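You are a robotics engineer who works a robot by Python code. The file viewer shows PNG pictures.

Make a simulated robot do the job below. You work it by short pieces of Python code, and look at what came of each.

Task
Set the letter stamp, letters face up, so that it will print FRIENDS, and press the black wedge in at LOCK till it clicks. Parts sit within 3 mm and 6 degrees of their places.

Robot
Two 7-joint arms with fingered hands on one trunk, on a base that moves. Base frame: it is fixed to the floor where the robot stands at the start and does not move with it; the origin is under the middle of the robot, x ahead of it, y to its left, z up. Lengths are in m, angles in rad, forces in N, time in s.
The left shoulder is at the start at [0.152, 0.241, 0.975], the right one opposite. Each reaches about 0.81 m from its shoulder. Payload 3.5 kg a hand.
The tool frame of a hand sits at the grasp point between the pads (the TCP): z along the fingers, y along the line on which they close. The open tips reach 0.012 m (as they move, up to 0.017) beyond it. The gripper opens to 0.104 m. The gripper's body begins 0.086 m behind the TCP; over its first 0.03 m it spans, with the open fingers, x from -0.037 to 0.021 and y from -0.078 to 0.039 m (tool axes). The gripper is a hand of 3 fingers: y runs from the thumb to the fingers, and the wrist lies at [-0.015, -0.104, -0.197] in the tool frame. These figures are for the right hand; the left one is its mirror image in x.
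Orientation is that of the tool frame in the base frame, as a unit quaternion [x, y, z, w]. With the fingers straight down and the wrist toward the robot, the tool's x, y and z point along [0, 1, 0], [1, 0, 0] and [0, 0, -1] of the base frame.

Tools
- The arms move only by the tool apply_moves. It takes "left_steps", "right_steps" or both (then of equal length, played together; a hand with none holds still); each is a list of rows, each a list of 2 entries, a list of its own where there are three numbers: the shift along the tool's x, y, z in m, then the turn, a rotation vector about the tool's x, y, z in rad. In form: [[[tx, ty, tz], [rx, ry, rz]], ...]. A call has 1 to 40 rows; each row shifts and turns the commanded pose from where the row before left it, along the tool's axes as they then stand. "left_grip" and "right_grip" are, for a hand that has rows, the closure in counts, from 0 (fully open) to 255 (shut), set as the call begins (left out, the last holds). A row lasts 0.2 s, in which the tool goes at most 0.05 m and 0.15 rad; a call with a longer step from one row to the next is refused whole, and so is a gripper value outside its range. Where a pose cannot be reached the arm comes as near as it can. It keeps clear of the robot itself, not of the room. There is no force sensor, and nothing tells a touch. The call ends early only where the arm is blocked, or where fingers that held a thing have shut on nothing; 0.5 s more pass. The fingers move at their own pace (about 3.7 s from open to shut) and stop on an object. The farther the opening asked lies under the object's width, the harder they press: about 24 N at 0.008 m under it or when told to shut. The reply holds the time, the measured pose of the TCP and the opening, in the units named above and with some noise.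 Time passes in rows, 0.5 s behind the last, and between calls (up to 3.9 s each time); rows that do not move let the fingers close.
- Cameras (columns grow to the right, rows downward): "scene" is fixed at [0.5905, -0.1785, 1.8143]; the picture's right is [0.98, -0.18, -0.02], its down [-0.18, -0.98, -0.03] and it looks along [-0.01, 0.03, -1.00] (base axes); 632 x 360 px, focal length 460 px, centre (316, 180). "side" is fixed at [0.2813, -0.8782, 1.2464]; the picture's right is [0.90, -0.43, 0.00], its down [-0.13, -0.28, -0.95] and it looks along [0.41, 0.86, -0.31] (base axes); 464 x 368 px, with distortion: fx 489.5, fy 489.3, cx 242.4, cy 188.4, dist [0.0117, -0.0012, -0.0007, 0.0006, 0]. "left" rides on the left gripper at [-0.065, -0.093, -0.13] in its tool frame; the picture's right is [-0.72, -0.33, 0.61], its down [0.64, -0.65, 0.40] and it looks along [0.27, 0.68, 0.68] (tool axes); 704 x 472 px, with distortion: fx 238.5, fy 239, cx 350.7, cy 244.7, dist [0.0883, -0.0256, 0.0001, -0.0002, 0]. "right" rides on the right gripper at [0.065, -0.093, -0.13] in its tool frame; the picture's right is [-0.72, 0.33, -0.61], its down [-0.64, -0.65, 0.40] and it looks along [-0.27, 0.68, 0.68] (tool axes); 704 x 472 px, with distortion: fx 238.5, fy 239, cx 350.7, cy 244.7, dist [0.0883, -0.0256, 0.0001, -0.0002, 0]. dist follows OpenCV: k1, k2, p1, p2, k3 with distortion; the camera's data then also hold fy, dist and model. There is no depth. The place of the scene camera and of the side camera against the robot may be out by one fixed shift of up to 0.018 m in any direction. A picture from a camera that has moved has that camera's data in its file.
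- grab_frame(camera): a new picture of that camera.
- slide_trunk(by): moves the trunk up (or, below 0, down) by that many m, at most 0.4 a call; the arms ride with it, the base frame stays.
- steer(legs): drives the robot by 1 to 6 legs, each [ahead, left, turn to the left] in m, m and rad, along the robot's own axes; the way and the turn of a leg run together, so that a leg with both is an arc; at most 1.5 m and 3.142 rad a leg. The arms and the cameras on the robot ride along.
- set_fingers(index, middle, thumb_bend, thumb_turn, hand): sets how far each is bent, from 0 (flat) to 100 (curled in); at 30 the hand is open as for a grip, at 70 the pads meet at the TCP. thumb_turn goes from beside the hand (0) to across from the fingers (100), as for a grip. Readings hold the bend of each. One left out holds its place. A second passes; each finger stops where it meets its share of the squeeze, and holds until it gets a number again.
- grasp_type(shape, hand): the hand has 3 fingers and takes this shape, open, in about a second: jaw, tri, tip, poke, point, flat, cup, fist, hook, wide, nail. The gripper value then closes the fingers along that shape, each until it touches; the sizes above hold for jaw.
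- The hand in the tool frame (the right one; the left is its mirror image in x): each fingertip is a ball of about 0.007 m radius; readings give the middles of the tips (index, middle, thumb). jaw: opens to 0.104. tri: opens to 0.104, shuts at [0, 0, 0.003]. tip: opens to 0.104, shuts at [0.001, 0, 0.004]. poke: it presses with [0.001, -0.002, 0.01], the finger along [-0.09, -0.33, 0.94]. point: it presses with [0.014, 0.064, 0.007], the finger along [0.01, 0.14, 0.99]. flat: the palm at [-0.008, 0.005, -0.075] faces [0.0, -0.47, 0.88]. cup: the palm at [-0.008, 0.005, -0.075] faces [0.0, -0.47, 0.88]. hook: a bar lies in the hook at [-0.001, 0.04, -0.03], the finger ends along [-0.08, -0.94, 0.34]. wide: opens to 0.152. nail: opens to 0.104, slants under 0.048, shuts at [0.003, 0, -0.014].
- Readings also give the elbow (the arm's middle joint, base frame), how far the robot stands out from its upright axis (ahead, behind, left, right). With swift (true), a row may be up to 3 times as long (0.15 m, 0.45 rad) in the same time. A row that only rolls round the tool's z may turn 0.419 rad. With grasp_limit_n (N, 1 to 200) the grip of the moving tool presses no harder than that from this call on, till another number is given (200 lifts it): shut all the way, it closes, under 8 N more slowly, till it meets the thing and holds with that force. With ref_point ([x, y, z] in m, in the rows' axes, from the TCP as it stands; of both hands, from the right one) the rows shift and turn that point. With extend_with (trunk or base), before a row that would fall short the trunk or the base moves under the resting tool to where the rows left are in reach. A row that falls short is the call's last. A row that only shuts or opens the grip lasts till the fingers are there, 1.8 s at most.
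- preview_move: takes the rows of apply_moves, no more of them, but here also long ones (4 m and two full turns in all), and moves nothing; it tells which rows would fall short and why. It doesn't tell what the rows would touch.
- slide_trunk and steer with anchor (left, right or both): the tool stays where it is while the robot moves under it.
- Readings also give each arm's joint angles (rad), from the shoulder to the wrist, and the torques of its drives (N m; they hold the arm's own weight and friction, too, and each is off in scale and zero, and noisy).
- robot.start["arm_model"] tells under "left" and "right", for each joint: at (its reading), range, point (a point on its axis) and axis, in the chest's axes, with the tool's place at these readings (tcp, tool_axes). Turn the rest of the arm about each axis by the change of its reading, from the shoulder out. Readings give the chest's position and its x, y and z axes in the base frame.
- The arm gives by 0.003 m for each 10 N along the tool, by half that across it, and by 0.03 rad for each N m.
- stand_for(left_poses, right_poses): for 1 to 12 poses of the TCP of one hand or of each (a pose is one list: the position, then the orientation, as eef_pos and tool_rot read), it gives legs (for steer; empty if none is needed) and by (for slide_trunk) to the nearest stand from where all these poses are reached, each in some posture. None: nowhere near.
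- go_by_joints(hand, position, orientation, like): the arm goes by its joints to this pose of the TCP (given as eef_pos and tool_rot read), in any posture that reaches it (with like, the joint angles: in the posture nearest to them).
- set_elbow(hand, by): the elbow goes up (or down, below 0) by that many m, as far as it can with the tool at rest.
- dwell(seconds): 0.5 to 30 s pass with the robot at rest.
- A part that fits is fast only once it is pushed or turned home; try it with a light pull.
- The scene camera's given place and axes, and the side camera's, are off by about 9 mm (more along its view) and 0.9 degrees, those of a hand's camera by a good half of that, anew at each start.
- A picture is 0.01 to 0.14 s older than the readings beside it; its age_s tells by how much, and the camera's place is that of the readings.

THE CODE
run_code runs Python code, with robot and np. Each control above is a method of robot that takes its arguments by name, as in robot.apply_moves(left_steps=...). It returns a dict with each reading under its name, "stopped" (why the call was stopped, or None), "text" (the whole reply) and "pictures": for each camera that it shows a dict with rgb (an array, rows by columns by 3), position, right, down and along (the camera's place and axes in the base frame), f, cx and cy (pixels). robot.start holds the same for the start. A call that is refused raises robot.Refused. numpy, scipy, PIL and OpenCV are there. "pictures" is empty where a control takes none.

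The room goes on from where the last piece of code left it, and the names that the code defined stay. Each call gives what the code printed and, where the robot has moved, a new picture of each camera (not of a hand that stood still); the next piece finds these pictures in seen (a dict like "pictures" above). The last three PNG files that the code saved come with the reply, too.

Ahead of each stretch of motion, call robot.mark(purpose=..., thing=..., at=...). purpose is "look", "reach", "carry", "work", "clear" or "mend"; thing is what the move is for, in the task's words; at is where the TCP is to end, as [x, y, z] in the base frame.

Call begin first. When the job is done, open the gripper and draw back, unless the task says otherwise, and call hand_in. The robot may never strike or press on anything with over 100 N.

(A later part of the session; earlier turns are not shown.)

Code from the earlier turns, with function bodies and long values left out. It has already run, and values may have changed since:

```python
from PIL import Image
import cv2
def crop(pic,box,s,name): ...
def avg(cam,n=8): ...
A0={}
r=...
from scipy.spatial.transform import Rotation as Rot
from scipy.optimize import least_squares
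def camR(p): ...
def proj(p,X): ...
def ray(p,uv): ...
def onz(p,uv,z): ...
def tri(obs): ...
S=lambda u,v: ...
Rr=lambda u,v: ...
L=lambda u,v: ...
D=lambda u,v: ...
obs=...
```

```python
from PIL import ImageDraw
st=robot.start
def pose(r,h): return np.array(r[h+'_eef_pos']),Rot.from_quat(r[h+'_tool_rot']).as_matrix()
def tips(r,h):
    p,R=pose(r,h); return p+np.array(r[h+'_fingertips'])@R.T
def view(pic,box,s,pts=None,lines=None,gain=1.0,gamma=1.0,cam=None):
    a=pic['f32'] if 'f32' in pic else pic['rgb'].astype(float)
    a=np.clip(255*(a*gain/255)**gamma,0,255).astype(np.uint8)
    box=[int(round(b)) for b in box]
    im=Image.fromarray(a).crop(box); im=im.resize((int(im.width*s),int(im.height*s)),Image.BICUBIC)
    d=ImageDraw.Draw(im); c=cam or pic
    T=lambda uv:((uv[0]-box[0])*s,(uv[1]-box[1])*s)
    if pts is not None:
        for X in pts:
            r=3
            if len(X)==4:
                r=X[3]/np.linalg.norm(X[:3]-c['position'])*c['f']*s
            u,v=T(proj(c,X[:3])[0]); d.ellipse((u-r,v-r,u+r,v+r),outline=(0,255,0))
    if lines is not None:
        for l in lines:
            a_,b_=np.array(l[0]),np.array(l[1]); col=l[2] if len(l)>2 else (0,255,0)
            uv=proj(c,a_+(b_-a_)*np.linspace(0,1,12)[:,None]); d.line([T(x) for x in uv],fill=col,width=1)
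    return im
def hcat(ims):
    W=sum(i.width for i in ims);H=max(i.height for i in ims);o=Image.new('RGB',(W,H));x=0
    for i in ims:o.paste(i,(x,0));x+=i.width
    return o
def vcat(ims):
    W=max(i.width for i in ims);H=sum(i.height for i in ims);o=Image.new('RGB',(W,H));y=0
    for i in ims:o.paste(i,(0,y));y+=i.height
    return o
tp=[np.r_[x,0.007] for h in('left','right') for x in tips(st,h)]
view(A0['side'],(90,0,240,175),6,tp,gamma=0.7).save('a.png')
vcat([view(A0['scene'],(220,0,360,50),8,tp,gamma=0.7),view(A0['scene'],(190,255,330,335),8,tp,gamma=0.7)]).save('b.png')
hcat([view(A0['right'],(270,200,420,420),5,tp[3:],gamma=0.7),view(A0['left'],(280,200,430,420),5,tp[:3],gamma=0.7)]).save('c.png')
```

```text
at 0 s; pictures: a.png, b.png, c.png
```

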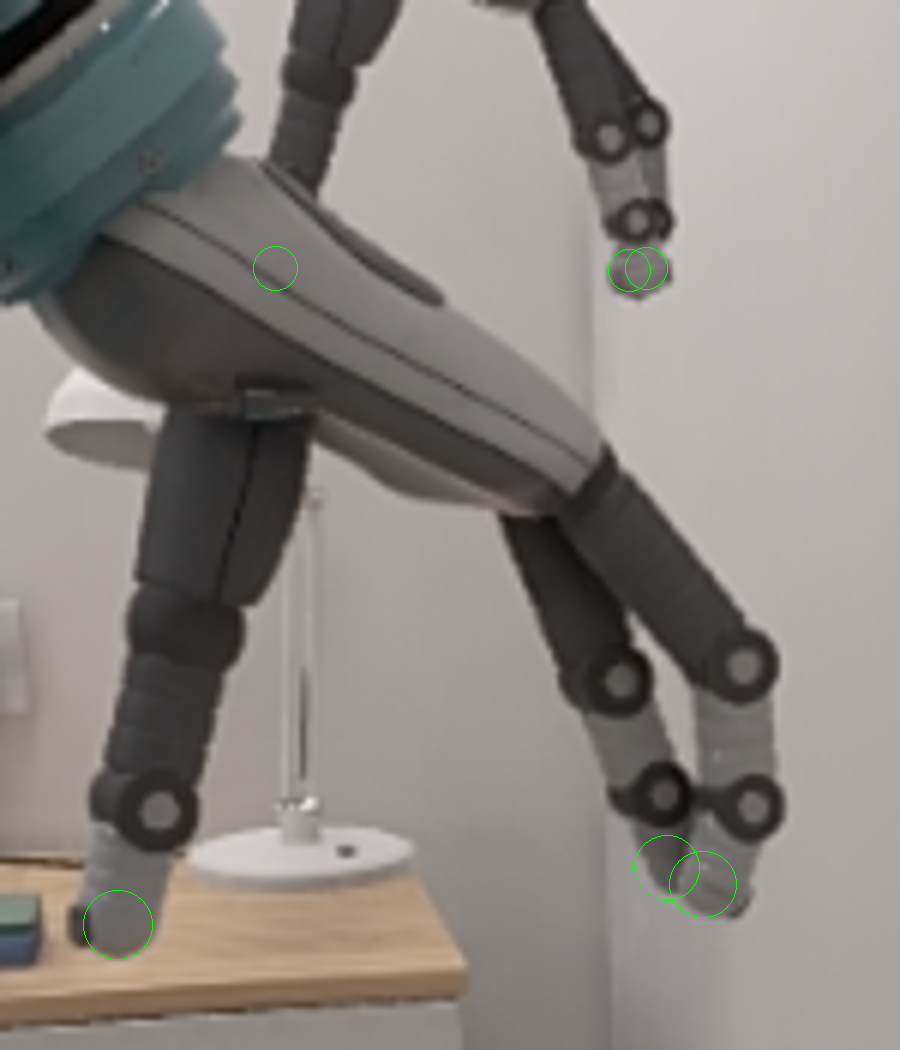

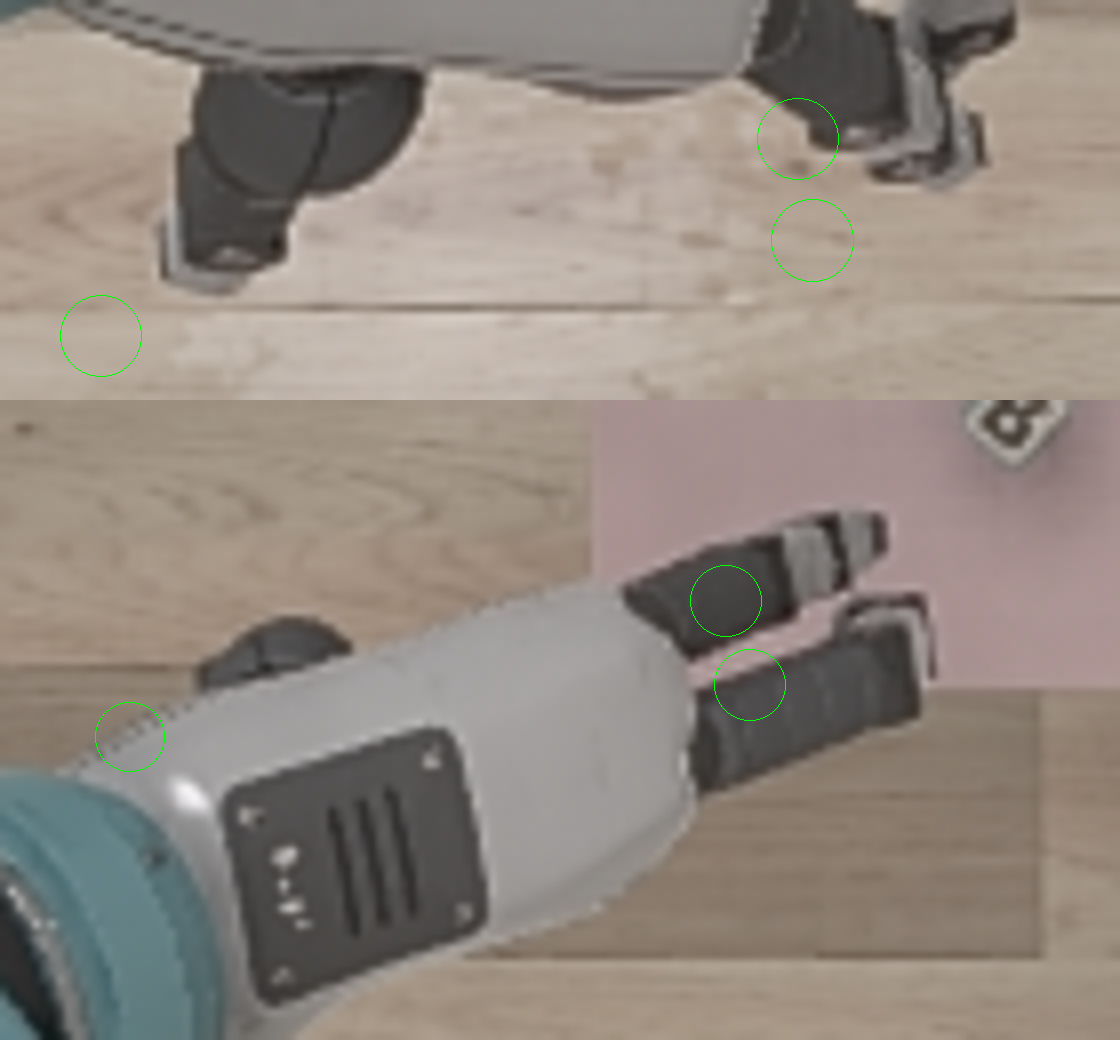

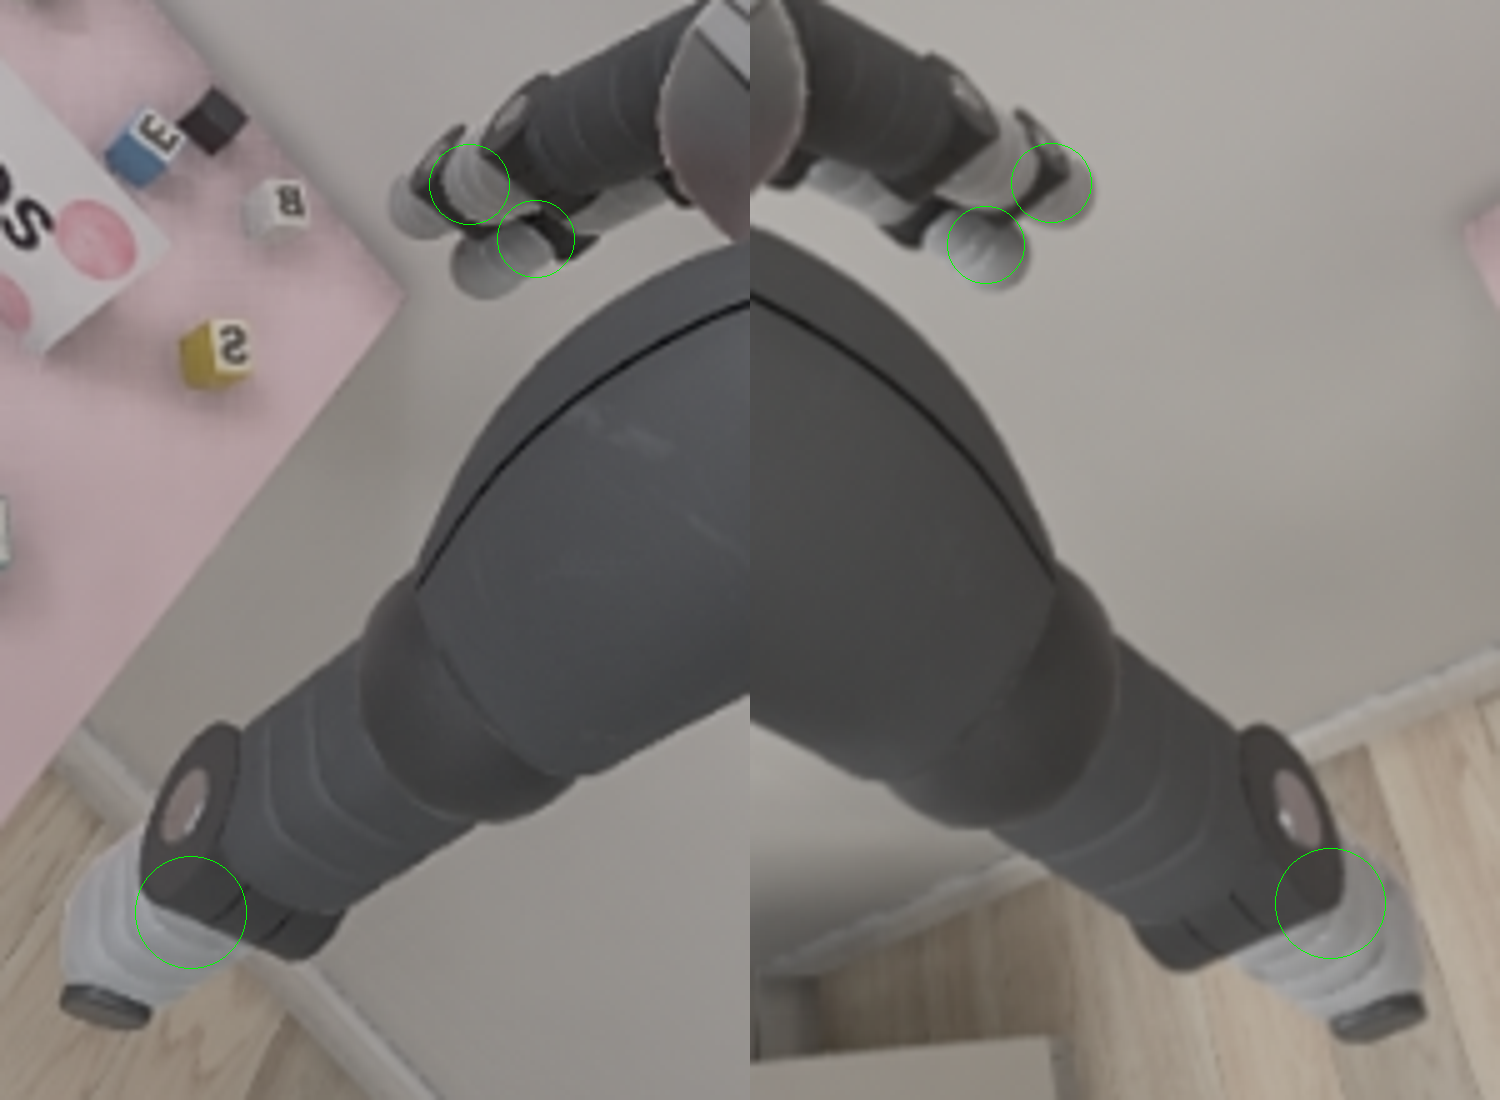

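```python
def corr(p,d):
    q=dict(p); R=camR(p); q['position']=p['position']+R@d[:3]; R2=R@Rot.from_rotvec(d[3:6]).as_matrix()
    q['right'],q['down'],q['along']=R2.T; return q
tl,tr=tips(st,'left'),tips(st,'right')
known=[('right',tr[0],(354.6,241),1.0),('right',tr[1],(367.4,252.6),1.0),('right',tr[2],(295,389),4),
('left',tl[0],(342,238.4),1),('left',tl[1],(328.6,251),1),('left',tl[2],(400,391),4),
('side',tr[2],(110.8,153.3),1.5),('side',tr[0],(90+680/6,865/6),1.5),('side',tr[1],(90+715/6,880/6),1.5),('side',tl[0],(90+650/6,272/6),1.5),
('scene',tl[2],(245.6,31.2),2),('scene',tl[0],(336.2,18.8),2)]
cams=['scene','side','left','right']; names=list(obs)
X0=np.array([tri([(A0[c],uv) for c,uv in obs[k].items()]) for k in names])
def res(x):
    d={c:x[6*i:6*i+6] for i,c in enumerate(cams)}; C={c:corr(A0[c],d[c]) for c in cams}
    zt,zb=x[24:26]; XY=x[26:].reshape(-1,2); r=[]
    for k,xy in zip(names,XY):
        X=np.r_[xy,zt if k[0]=='t' else zb]
        for c,uv in obs[k].items(): r+=list((proj(C[c],X)[0]-uv)/(0.8 if k[0]=='t' else 0.35))
    for c,X,uv,s in known: r+=list((proj(C[c],X)[0]-uv)/s)
    for c in cams:
        sp,sr=(0.012,0.012) if c in('scene','side') else (0.004,0.007)
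        r+=list(d[c][:3]/sp)+list(d[c][3:]/sr)
    return np.array(r)
s=least_squares(res,np.r_[np.zeros(24),0.78,0.81,X0[:,:2].ravel()],x_scale=0.01)
x=s.x; print(s.cost,len(s.fun)); print(x[:24].reshape(4,6)); print(x[24:26])
for k,xy in zip(names,x[26:].reshape(-1,2)): print(k,xy)
cov=np.linalg.inv(s.jac.T@s.jac); print(np.sqrt(np.diag(cov))[:30])
print(s.fun[-48:].round(1))
D0={c:x[6*i:6*i+6] for i,c in enumerate(cams)}
C0={c:corr(A0[c],D0[c]) for c in cams}; ZT,ZB=x[24:26]; XY0=dict(zip(names,x[26:].reshape(-1,2)))
```

```text
23.273236958210227 146
[[-0.0111  0.0079  0.0082 -0.0061 -0.0133  0.0022]
 [-0.007   0.0049  0.0098  0.0089  0.0076 -0.0016]
 [-0.0027 -0.0029  0.0012 -0.0057  0.0062  0.0009]
 [ 0.0061 -0.0039 -0.0035 -0.0003  0.009  -0.0027]]
[0.7973 0.8269]
N [ 0.7998 -0.0388]
P [ 0.7435 -0.0563]
Z [ 0.6944 -0.0574]
I [ 0.7521 -0.134 ]
F [ 0.7567 -0.1937]
E [ 0.7156 -0.2852]
B [ 0.7382 -0.3541]
S [ 0.6523 -0.3655]
R [ 0.5245 -0.3209]
D [ 0.5805 -0.1659]
tFL [0.852  0.0065]
tFR [ 0.7689 -0.4451]
tNL [0.4762 0.0726]
[0.0044 0.0046 0.0027 0.005  0.0051 0.0034 0.0026 0.0017 0.004  0.0021 0.0034 0.0025 0.001  0.001  0.0017 0.0038 0.0037 0.0023 0.001  0.001  0.0015 0.0036
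 0.0033 0.0029 0.0025 0.0021 0.0023 0.0013 0.002  0.0012]
[ 0.1  0.3  0.6 -0.6  0.1 -0.6 -0.2  0.1  0.  -0.1  0.  -1.3 -0.8  0.  -0.7  0.1 -0.4  0.3 -0.5 -0.1  0.2  0.1 -0.1 -0.1 -0.9  0.7  0.7 -0.5 -1.1  0.2 -0.6
  0.4  0.8  0.7  0.6 -0.1 -0.7 -0.7  0.3 -0.8  0.9  0.1  1.5 -1.  -0.9 -0.   1.3 -0.4]
at 0 s; pictures: none, as the robot has not moved
```

```python
hcat([view(A0['scene'],(278,115,320,240),10,gamma=0.8),view(A0['side'],(148,252,215,345),12,gamma=0.7)]).save('a.png')
view(A0['right'],(75,180,235,320),9,gamma=0.7).save('b.png')
view(A0['left'],(535,270,704,380),9,gamma=0.7).save('c.png')
```

```text
at 0 s; pictures: a.png, b.png, c.png
```

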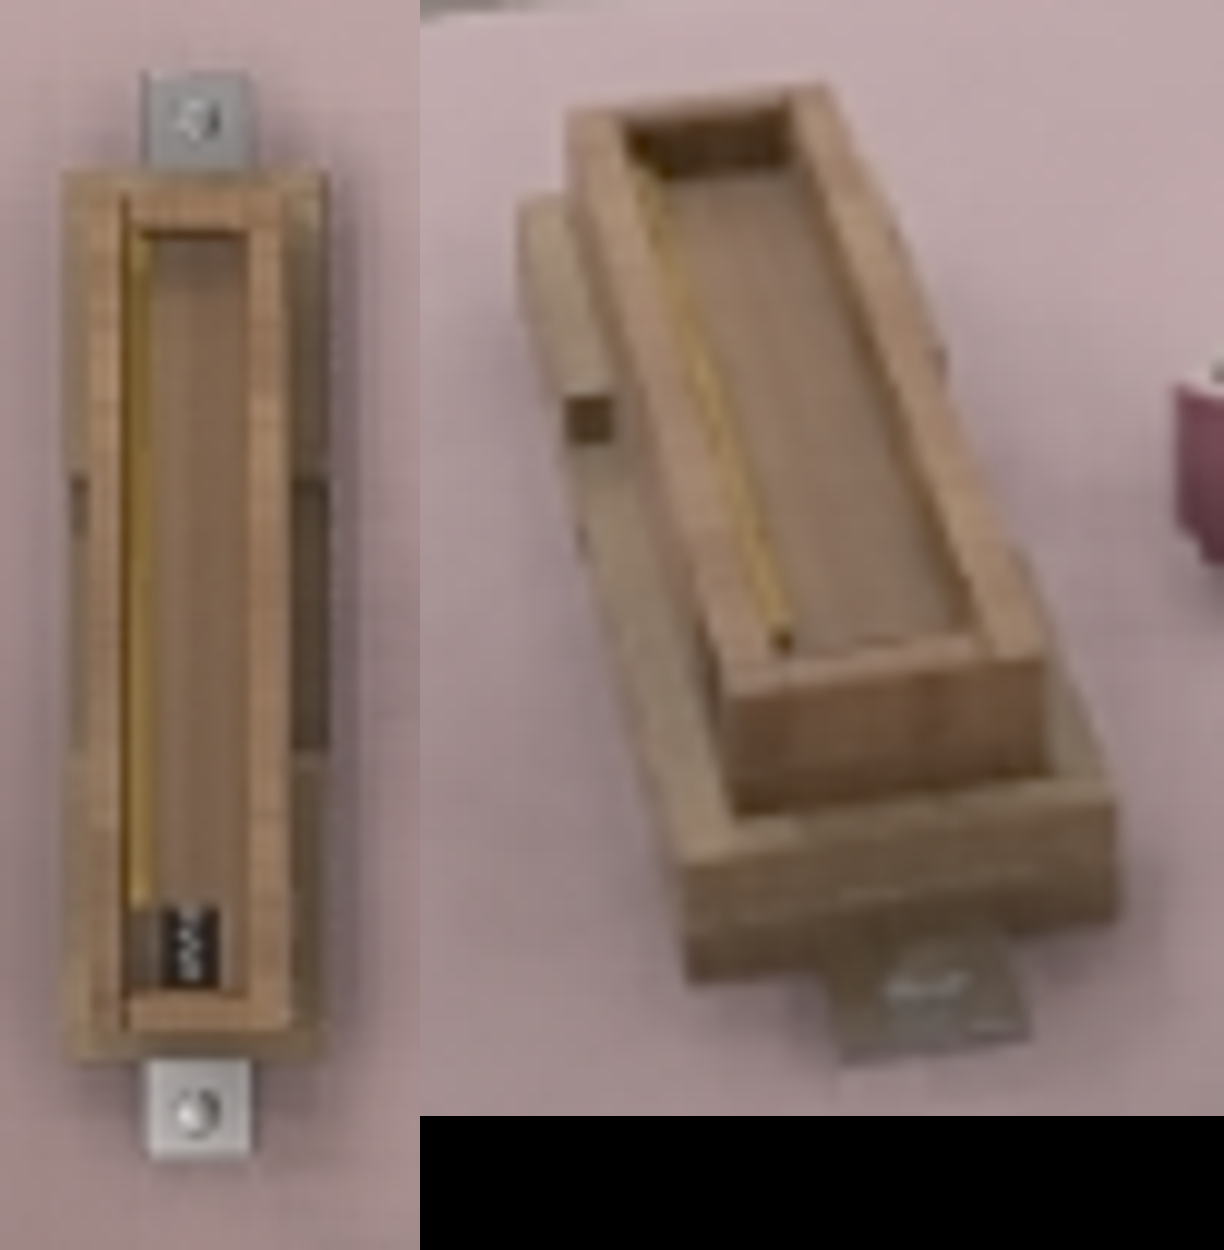

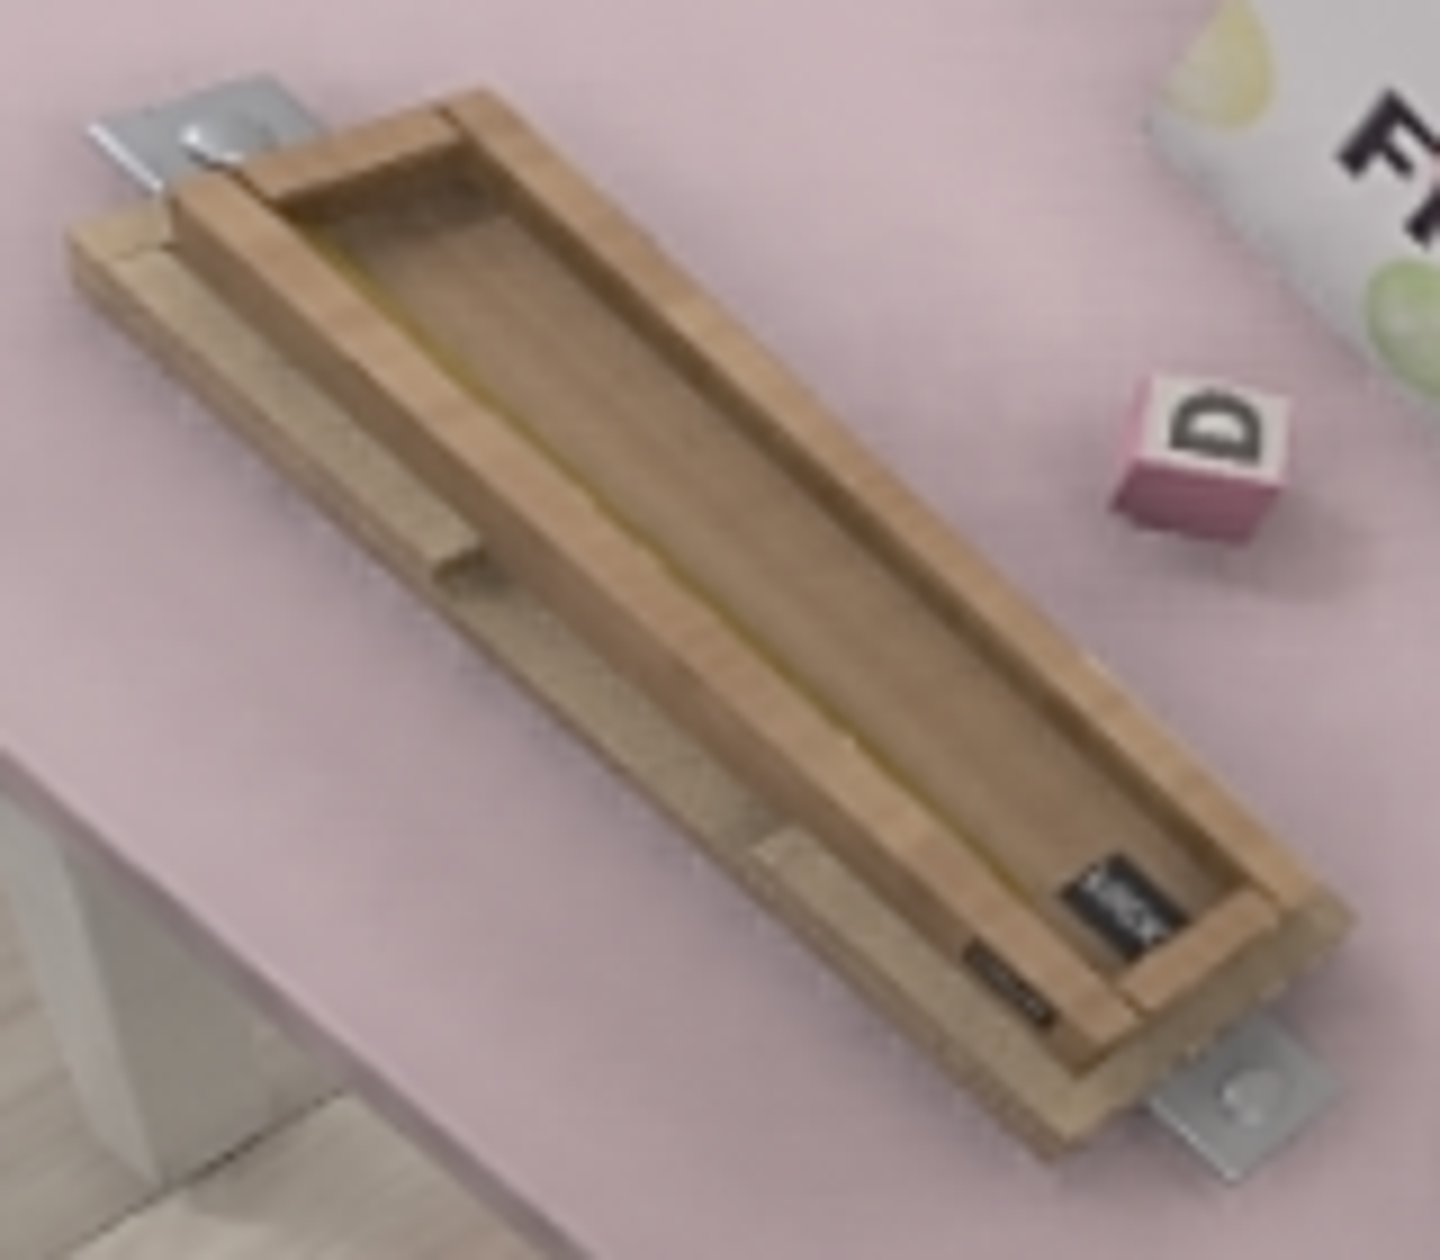

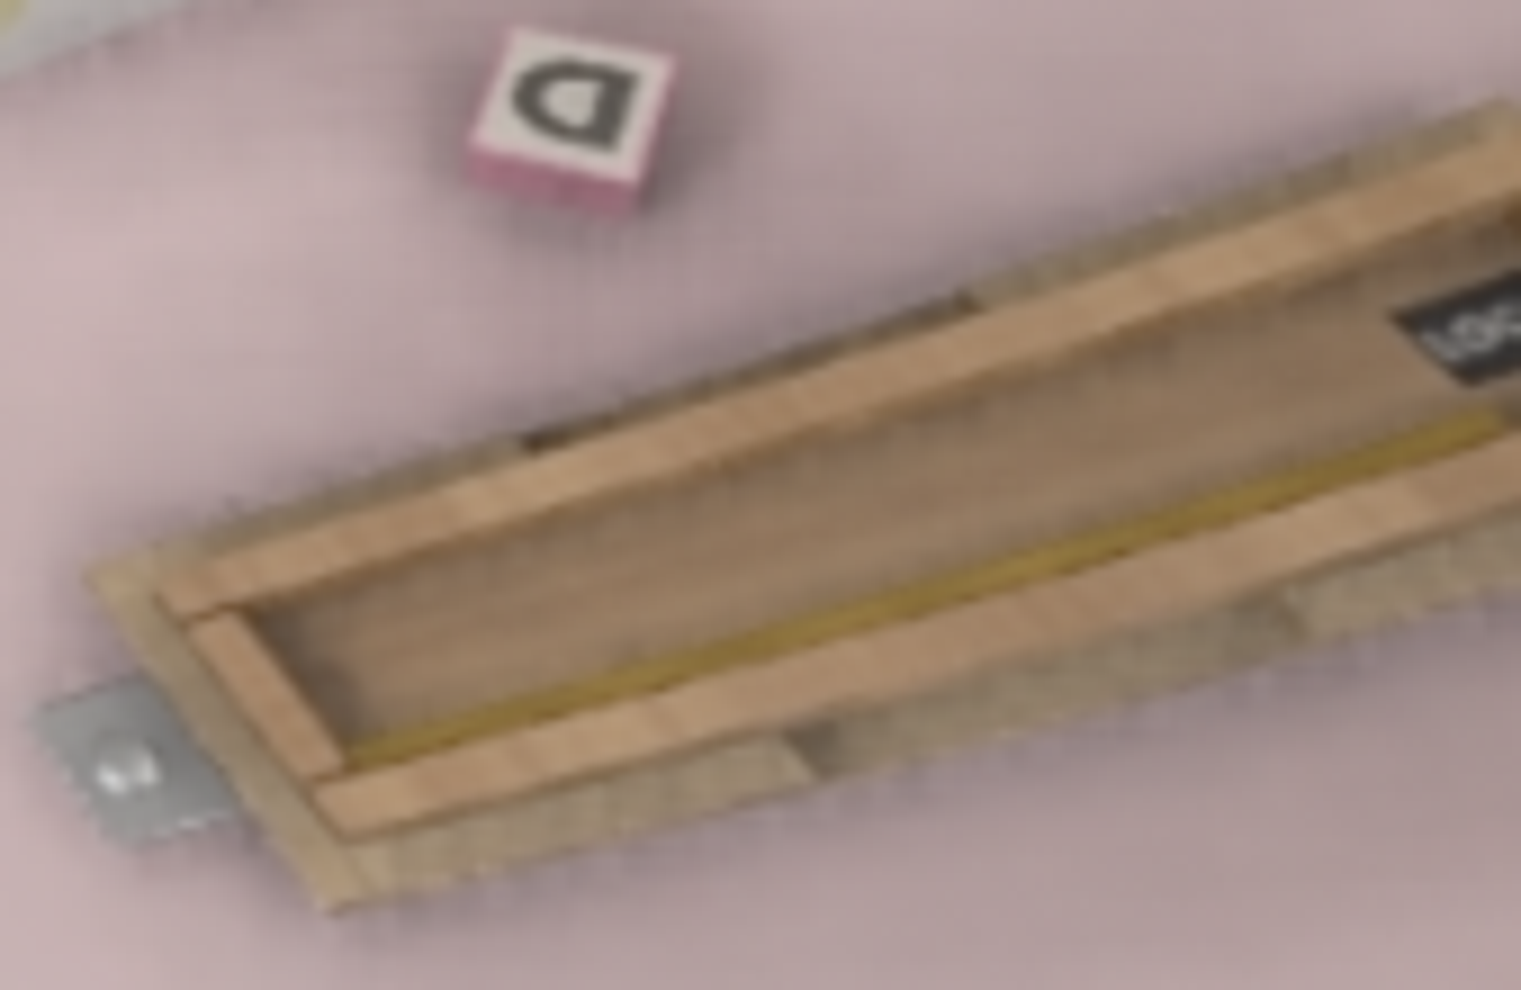

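```python
s1=lambda u,v:(278+u/10,115+v/10); d1=lambda u,v:(148+(u-420)/12,252+v/12); r1=lambda u,v:(75+u/9,180+v/9); l1=lambda u,v:(535+u/9,270+v/9)
d2=lambda u,v:(255+u/10,225+v/10); d3=lambda u,v:(145+u/10,250+v/10)
o2={
'oLN':dict(scene=s1(88,195),side=d1(567,110),right=r1(172,188),left=l1(345,838)),
'oLF':dict(scene=s1(288,195),side=d1(826,80),right=r1(487,84),left=l1(152,582)),
'oRN':dict(scene=s1(88,1030),side=d1(728,695),right=r1(1100,1052)),
'oRF':dict(scene=s1(290,1030),side=d1(1047,655),right=r1(1318,893)),
'iLN':dict(side=d1(620,123),right=r1(275,207),left=l1(347,768)),
'iLF':dict(scene=s1(248,231),side=d1(786,104),right=r1(462,137),left=l1(238,606)),
'iRF':dict(scene=s1(250,992),side=d1(975,635),right=r1(1248,884)),
'iRN':dict(side=d1(777,660),right=r1(1112,982)),
'floorLF':dict(side=d1(790,165),right=r1(500,210)),
'lockLF':dict(scene=s1(220,907),right=r1(1116,850),left=l1(1387,315)),
'lockLN':dict(scene=s1(160,907),right=r1(1058,893),left=l1(1467,387)),
'cradleRN':dict(scene=s1(65,1062),side=d1(682,865),right=r1(1058,1145)),
'cradleRF':dict(scene=s1(328,1060),side=d1(1120,795),right=r1(1358,915)),
'cardTL':dict(scene=S(660,452),right=Rr(738,279),left=L(432,657),side=D(642,88)),
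'cardTR':dict(scene=S(667,1056),right=Rr(1099,668),left=L(1142,312),side=D(833,342)),
'cardNR':dict(scene=S(585,1025),right=Rr(978,772),left=L(1140,497),side=D(757,600)),
'cardFR':dict(scene=S(706,1025),side=D(890,579)),
'cardNL':dict(scene=S(580,472),right=Rr(637,427),left=L(503,763),side=D(581,305)),
'W':dict(scene=S(1010,951),side=d2(958,742)),
}
th0=np.arctan2(*(XY0['tFL']-XY0['tFR'])[::-1])-np.pi/2; print(np.degrees(th0))
Rz=lambda a:Rot.from_rotvec([0,0,a]).as_matrix()
Q={}
for k,o in o2.items():
    X=tri([(C0[c],uv) for c,uv in o.items()]); Q[k]=X
    print(k,X,(X-[0.5,-0.15,ZT])@Rz(th0),{c:(proj(C0[c],X)[0]-uv).round(1) for c,uv in o.items()})
def rect(pic,cam,c,z,half,n=300,th=0,gamma=0.8):
    # picture up = +x of frame th, right = -y
    g=np.linspace(half,-half,n); xx,yy=np.meshgrid(g,g,indexing='ij')
    X=np.stack([xx.ravel(),yy.ravel(),0*xx.ravel()],1)@Rz(th).T+[c[0],c[1],z]
    uv=(proj(cam,X)-0.5).astype(np.float32).reshape(n,n,2)
    a=cv2.remap(pic['f32'].astype(np.float32),uv[...,0],uv[...,1],cv2.INTER_CUBIC)
    return Image.fromarray((255*(np.clip(a,0,255)/255)**gamma).astype(np.uint8))
vcat([hcat([rect(A0[c],C0[c],XY0[k],ZB,0.022,170) for k in 'SDNEIRFZ']) for c in cams]).save('a.png')
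```

```text
-10.435228455409934
oLN [ 0.5088 -0.0546  0.8352] [-0.0086  0.0954  0.0378] {'scene': array([ 0.1, -0. ]), 'side': array([0.2, 0. ]), 'right': array([-1.6, -0.1]), 'left': array([ 0.2, -0.6])}
oLF [ 0.5494 -0.0616  0.835 ] [0.0326 0.0958 0.0377] {'scene': array([-0.5, -0.3]), 'side': array([ 0.5, -0. ]), 'right': array([-0.6,  0.2]), 'left': array([ 0. , -0.6])}
oRN [ 0.4768 -0.2288  0.8358] [-0.0085 -0.0817  0.0384] {'scene': array([-0.1,  0.2]), 'side': array([0.3, 0. ]), 'right': array([-0.4, -0.2])}
oRF [ 0.5178 -0.2362  0.8344] [ 0.0331 -0.0816  0.0371] {'scene': array([-0.6,  0.1]), 'side': array([0.4, 0.3]), 'right': array([ 0.1, -0.6])}
iLN [ 0.5155 -0.0625  0.8348] [-0.0006  0.0889  0.0374] {'side': array([0.5, 0.2]), 'right': array([-1.3, -0.5]), 'left': array([ 0.7, -0. ])}
iLF [ 0.5403 -0.0679  0.8357] [0.0247 0.0881 0.0384] {'scene': array([-0.2, -0.2]), 'side': array([ 0.3, -0.1]), 'right': array([0.3, 0.3]), 'left': array([0. , 0.1])}
iRF [ 0.5115 -0.2269  0.8345] [ 0.0253 -0.0735  0.0371] {'scene': array([-0.3,  0.1]), 'side': array([ 0.5, -0. ]), 'right': array([-0.3, -0.1])}
iRN [ 0.4857 -0.223   0.8358] [-0.0009 -0.0744  0.0385] {'side': array([ 0.5, -0.2]), 'right': array([-0.5,  0.4])}
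floorLF [ 0.537  -0.0765  0.8295] [0.0231 0.079  0.0322] {'side': array([-0.,  0.]), 'right': array([ 0., -0.])}
lockLF [ 0.5082 -0.208   0.8241] [ 0.0185 -0.0556  0.0267] {'scene': array([-0.1, -0.1]), 'right': array([0. , 0.1]), 'left': array([-0.3, -0.2])}
lockLN [ 0.4964 -0.206   0.8256] [ 0.0067 -0.0558  0.0282] {'scene': array([0.3, 0. ]), 'right': array([-0.7, -0. ]), 'left': array([ 0.5, -0.2])}
cradleRN [ 0.4681 -0.2346  0.8165] [-0.016  -0.089   0.0192] {'scene': array([-0.4, -0.2]), 'side': array([0.4, 0.1]), 'right': array([ 0.4, -0.1])}
cradleRF [ 0.5244 -0.2444  0.8171] [ 0.0411 -0.0885  0.0198] {'scene': array([-0.3, -0.1]), 'side': array([ 0.5, -0.1]), 'right': array([-0. ,  0.2])}
cardTL [ 0.6623 -0.1103  0.8846] [0.1524 0.0684 0.0872] {'scene': array([-0.2, -0.5]), 'right': array([-0.8, -0.3]), 'left': array([-0.1, -2.2]), 'side': array([-1. ,  0.8])}
cardTR [ 0.6282 -0.3085  0.8849] [ 0.1547 -0.1326  0.0876] {'scene': array([-0. , -0.4]), 'right': array([0.2, 0.6]), 'left': array([-0.6, -0. ]), 'side': array([-0. , -0.3])}
cardNR [ 0.6059 -0.3046  0.7992] [ 0.1322 -0.1328  0.0019] {'scene': array([ 0.2, -0. ]), 'right': array([-0.1, -0.1]), 'left': array([ 0.3, -0.2]), 'side': array([-0.2,  0.1])}
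cardFR [ 0.649  -0.3125  0.7991] [ 0.176  -0.1328  0.0018] {'scene': array([0.2, 0.1]), 'side': array([-0.2,  0. ])}
cardNL [ 0.6401 -0.1076  0.7991] [0.1301 0.0671 0.0018] {'scene': array([0. , 0.5]), 'right': array([-0.2, -0.7]), 'left': array([-0.1,  0.2]), 'side': array([-0.1,  0.3])}
W [ 0.7572 -0.3026  0.8223] [ 0.2806 -0.1035  0.025 ] {'scene': array([0., 0.]), 'side': array([-0.,  0.])}
at 0 s; pictures: a.png
```

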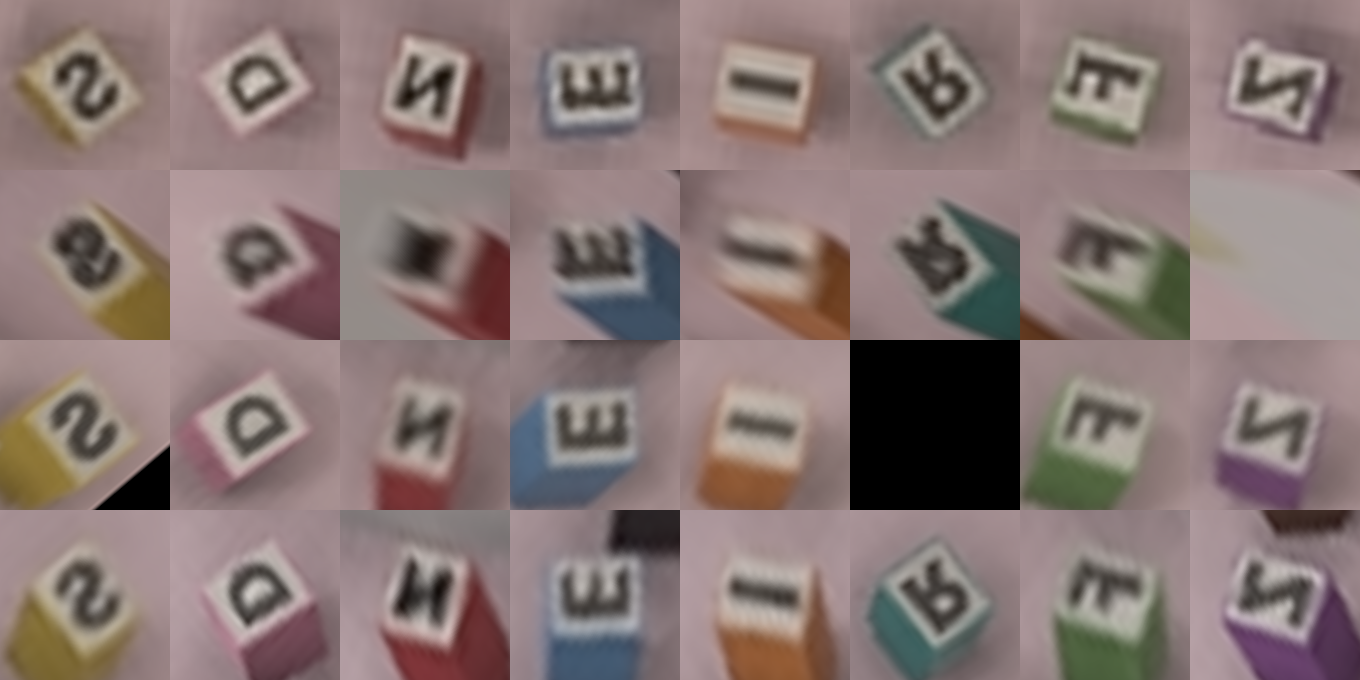

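```python
AM=st['arm_model']
def rodr(a,t):
    K=np.array([[0,-a[2],a[1]],[a[2],0,-a[0]],[-a[1],a[0],0]]); return np.eye(3)+np.sin(t)*K+(1-np.cos(t))*K@K
MM={}
for h in AM:
    m=AM[h]; ax=np.array(m['axis']); ax/=np.linalg.norm(ax,axis=1)[:,None]
    U,_,Vt=np.linalg.svd(np.array(m['tool_axes']).T)
    MM[h]=dict(at=np.array(m['at']),rg=np.array(m['range']),pt=np.array(m['point']),ax=ax,tcp=np.array(m['tcp']),R=U@Vt)
def fk(h,q):
    m=MM[h]; R=np.eye(3); t=np.zeros(3); P_=[];A_=[]
    for i in range(7):
        P_.append(R@m['pt'][i]+t); A_.append(R@m['ax'][i])
        Ri=rodr(m['ax'][i],q[i]-m['at'][i]); t=t+R@(m['pt'][i]-Ri@m['pt'][i]); R=R@Ri
    return R@m['tcp']+t,R@m['R'],np.array(P_),np.array(A_)
def logR(R):
    v=np.array([R[2,1]-R[1,2],R[0,2]-R[2,0],R[1,0]-R[0,1]])/2; s=np.linalg.norm(v); c=(np.trace(R)-1)/2
    return v if s<1e-9 else v/s*np.arctan2(s,c)
def ik(h,p,R,q0,mar=0.03,it=60):
    q=np.array(q0,float); lo,hi=MM[h]['rg'][:,0]+mar,MM[h]['rg'][:,1]-mar; q=np.clip(q,lo,hi)
    for k in range(it):
        x,Rr_,P_,A_=fk(h,q); e=np.r_[p-x,0.25*logR(R@Rr_.T)]; n=np.linalg.norm(e)
        if n<2e-4: break
        J=np.r_[np.cross(A_,x-P_).T,0.25*A_.T]; w=np.ones(7)
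        for _ in range(3):
            Jw=J*w; dq=Jw.T@np.linalg.solve(Jw@Jw.T+(1e-5+0.02*n*n+0.003*n)*np.eye(6),e)
            b=((q<=lo+1e-9)&(dq<0))|((q>=hi-1e-9)&(dq>0))
            if not b.any(): break
            w[b]=0
        q=np.clip(q+dq*min(1,0.5/(np.abs(dq).max()+1e-12)),lo,hi)
    return q,n
Rdown=np.array([[0,1,0],[1,0,0],[0,0,-1.]]).T
def Ryaw(deg): return Rz(np.radians(deg))@Rdown
def chest(r): return np.array(r['chest position']),np.array(r['chest axes']).T
cp,cR=chest(st)
for h in MM: x,R,_,_=fk(h,st[h+'_joint angles']); print(cp+cR@x, st[h+'_eef_pos'])
def P7(p,yaw): return list(map(float,p))+list(Rot.from_matrix(Ryaw(yaw)).as_quat())
YAW0=dict(S=37,D=-55,N=166,E=-88,I=-100,R=-143,F=75,W=90); XY0['W']=Q['W'][:2]
import time
for h in('left','right'):
  for y in [-190,-145,-100,-55,-10,35,80,125,170]:
    t=time.time(); r=robot.stand_for(**{h+'_poses':[P7([0.513,-0.145,0.845],y)]})
    print(h,y,r['text'].replace('\n',' | '),round(time.time()-t,1))
```

```text
[0.5662 0.0342 1.2226] [0.5672, 0.0342, 1.2229]
[ 0.4437 -0.3067  1.1094] [0.4436, -0.306, 1.1101]
left -190 legs: [[0.15, -0.075, 0.0]] | by: 0.0 0.3
left -145 legs: [[0.075, -0.075, 0.0]] | by: 0.0 0.3
left -100 legs: [[0.075, 0.0, 0.0]] | by: 0.0 0.3
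left -55 legs: [] | by: 0.0 0.3
left -10 legs: [] | by: 0.0 0.3
left 35 legs: [[0.0, -0.075, 0.0]] | by: 0.0 0.3
left 80 legs: [[0.15, -0.075, 0.0]] | by: 0.0 0.2
left 125 legs: [[0.075, -0.075, 0.0], [0.0, 0.0, -0.262]] | by: 0.0 0.3
left 170 legs: [[0.15, -0.075, 0.0]] | by: 0.0 0.3
right -190 legs: [[0.075, 0.0, 0.0]] | by: 0.0 0.3
right -145 legs: [[0.075, 0.0, 0.0]] | by: 0.0 0.3
right -100 legs: [] | by: 0.0 0.2
right -55 legs: [] | by: 0.0 0.3
right -10 legs: [] | by: 0.0 0.3
right 35 legs: [] | by: 0.0 0.2
right 80 legs: [] | by: 0.0 0.3
right 125 legs: [] | by: 0.0 0.3
right 170 legs: [[0.075, 0.0, 0.0]] | by: 0.0 0.3
at 0 s; pictures: scene, side
```

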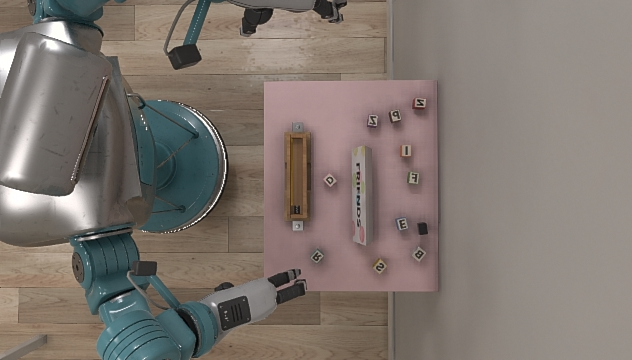

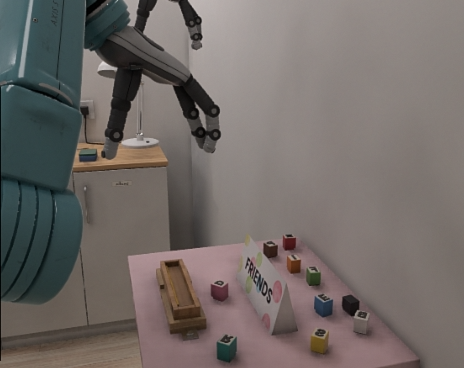

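```python
O=np.array([0.5,-0.15,0.0])
tf=lambda X:(np.array(X)-O)@Rz(th0)
for k in XY0: print(k,tf(np.r_[XY0[k],0]))
view(A0['scene'],(360,270,450,360),10,gamma=0.8).save('a.png')
view(A0['right'],(0,230,440,472),3.5,gamma=0.8).save('b.png')
view(A0['left'],(280,280,704,472),3.5,gamma=0.8).save('c.png')
for z in(0,0.08): print('base board',tf(onz(C0['scene'],(388,330),z)),tf(onz(C0['scene'],(394,330),z)))
for z in(0,0.03): print('foot',onz(C0['right'],(170,377),z),tf(onz(C0['right'],(170,377),z)))
for z in(0.1,0.2,0.3): print('base',onz(C0['scene'],(228,166),z))
```

```text
N [0.2747 0.1636 0.    ]
P [0.2225 0.1363 0.    ]
Z [0.1744 0.1263 0.    ]
I [0.2451 0.0614 0.    ]
F [0.2604 0.0035 0.    ]
E [ 0.2365 -0.0939  0.    ]
B [ 0.2712 -0.1575  0.    ]
S [ 0.1888 -0.1843  0.    ]
R [ 0.0551 -0.1637  0.    ]
D [ 0.082 -0.001  0.   ]
tFL [0.3179 0.2177 0.    ]
tFR [ 0.3179 -0.2415  0.    ]
tNL [-0.0638  0.2146  0.    ]
W [ 0.2806 -0.1035  0.    ]
base board [ 0.3081 -0.5679  0.    ] [ 0.3313 -0.5677  0.    ]
base board [ 0.2981 -0.5436  0.08  ] [ 0.3203 -0.5434  0.08  ]
foot [ 0.4562 -0.335   0.    ] [-0.0096 -0.1899  0.    ]
foot [ 0.4537 -0.3328  0.03  ] [-0.0124 -0.1881  0.03  ]
base [ 0.2187 -0.0321  0.1   ]
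base [ 0.2397 -0.041   0.2   ]
base [ 0.2608 -0.0499  0.3   ]
at 0 s; pictures: a.png, b.png, c.png
```

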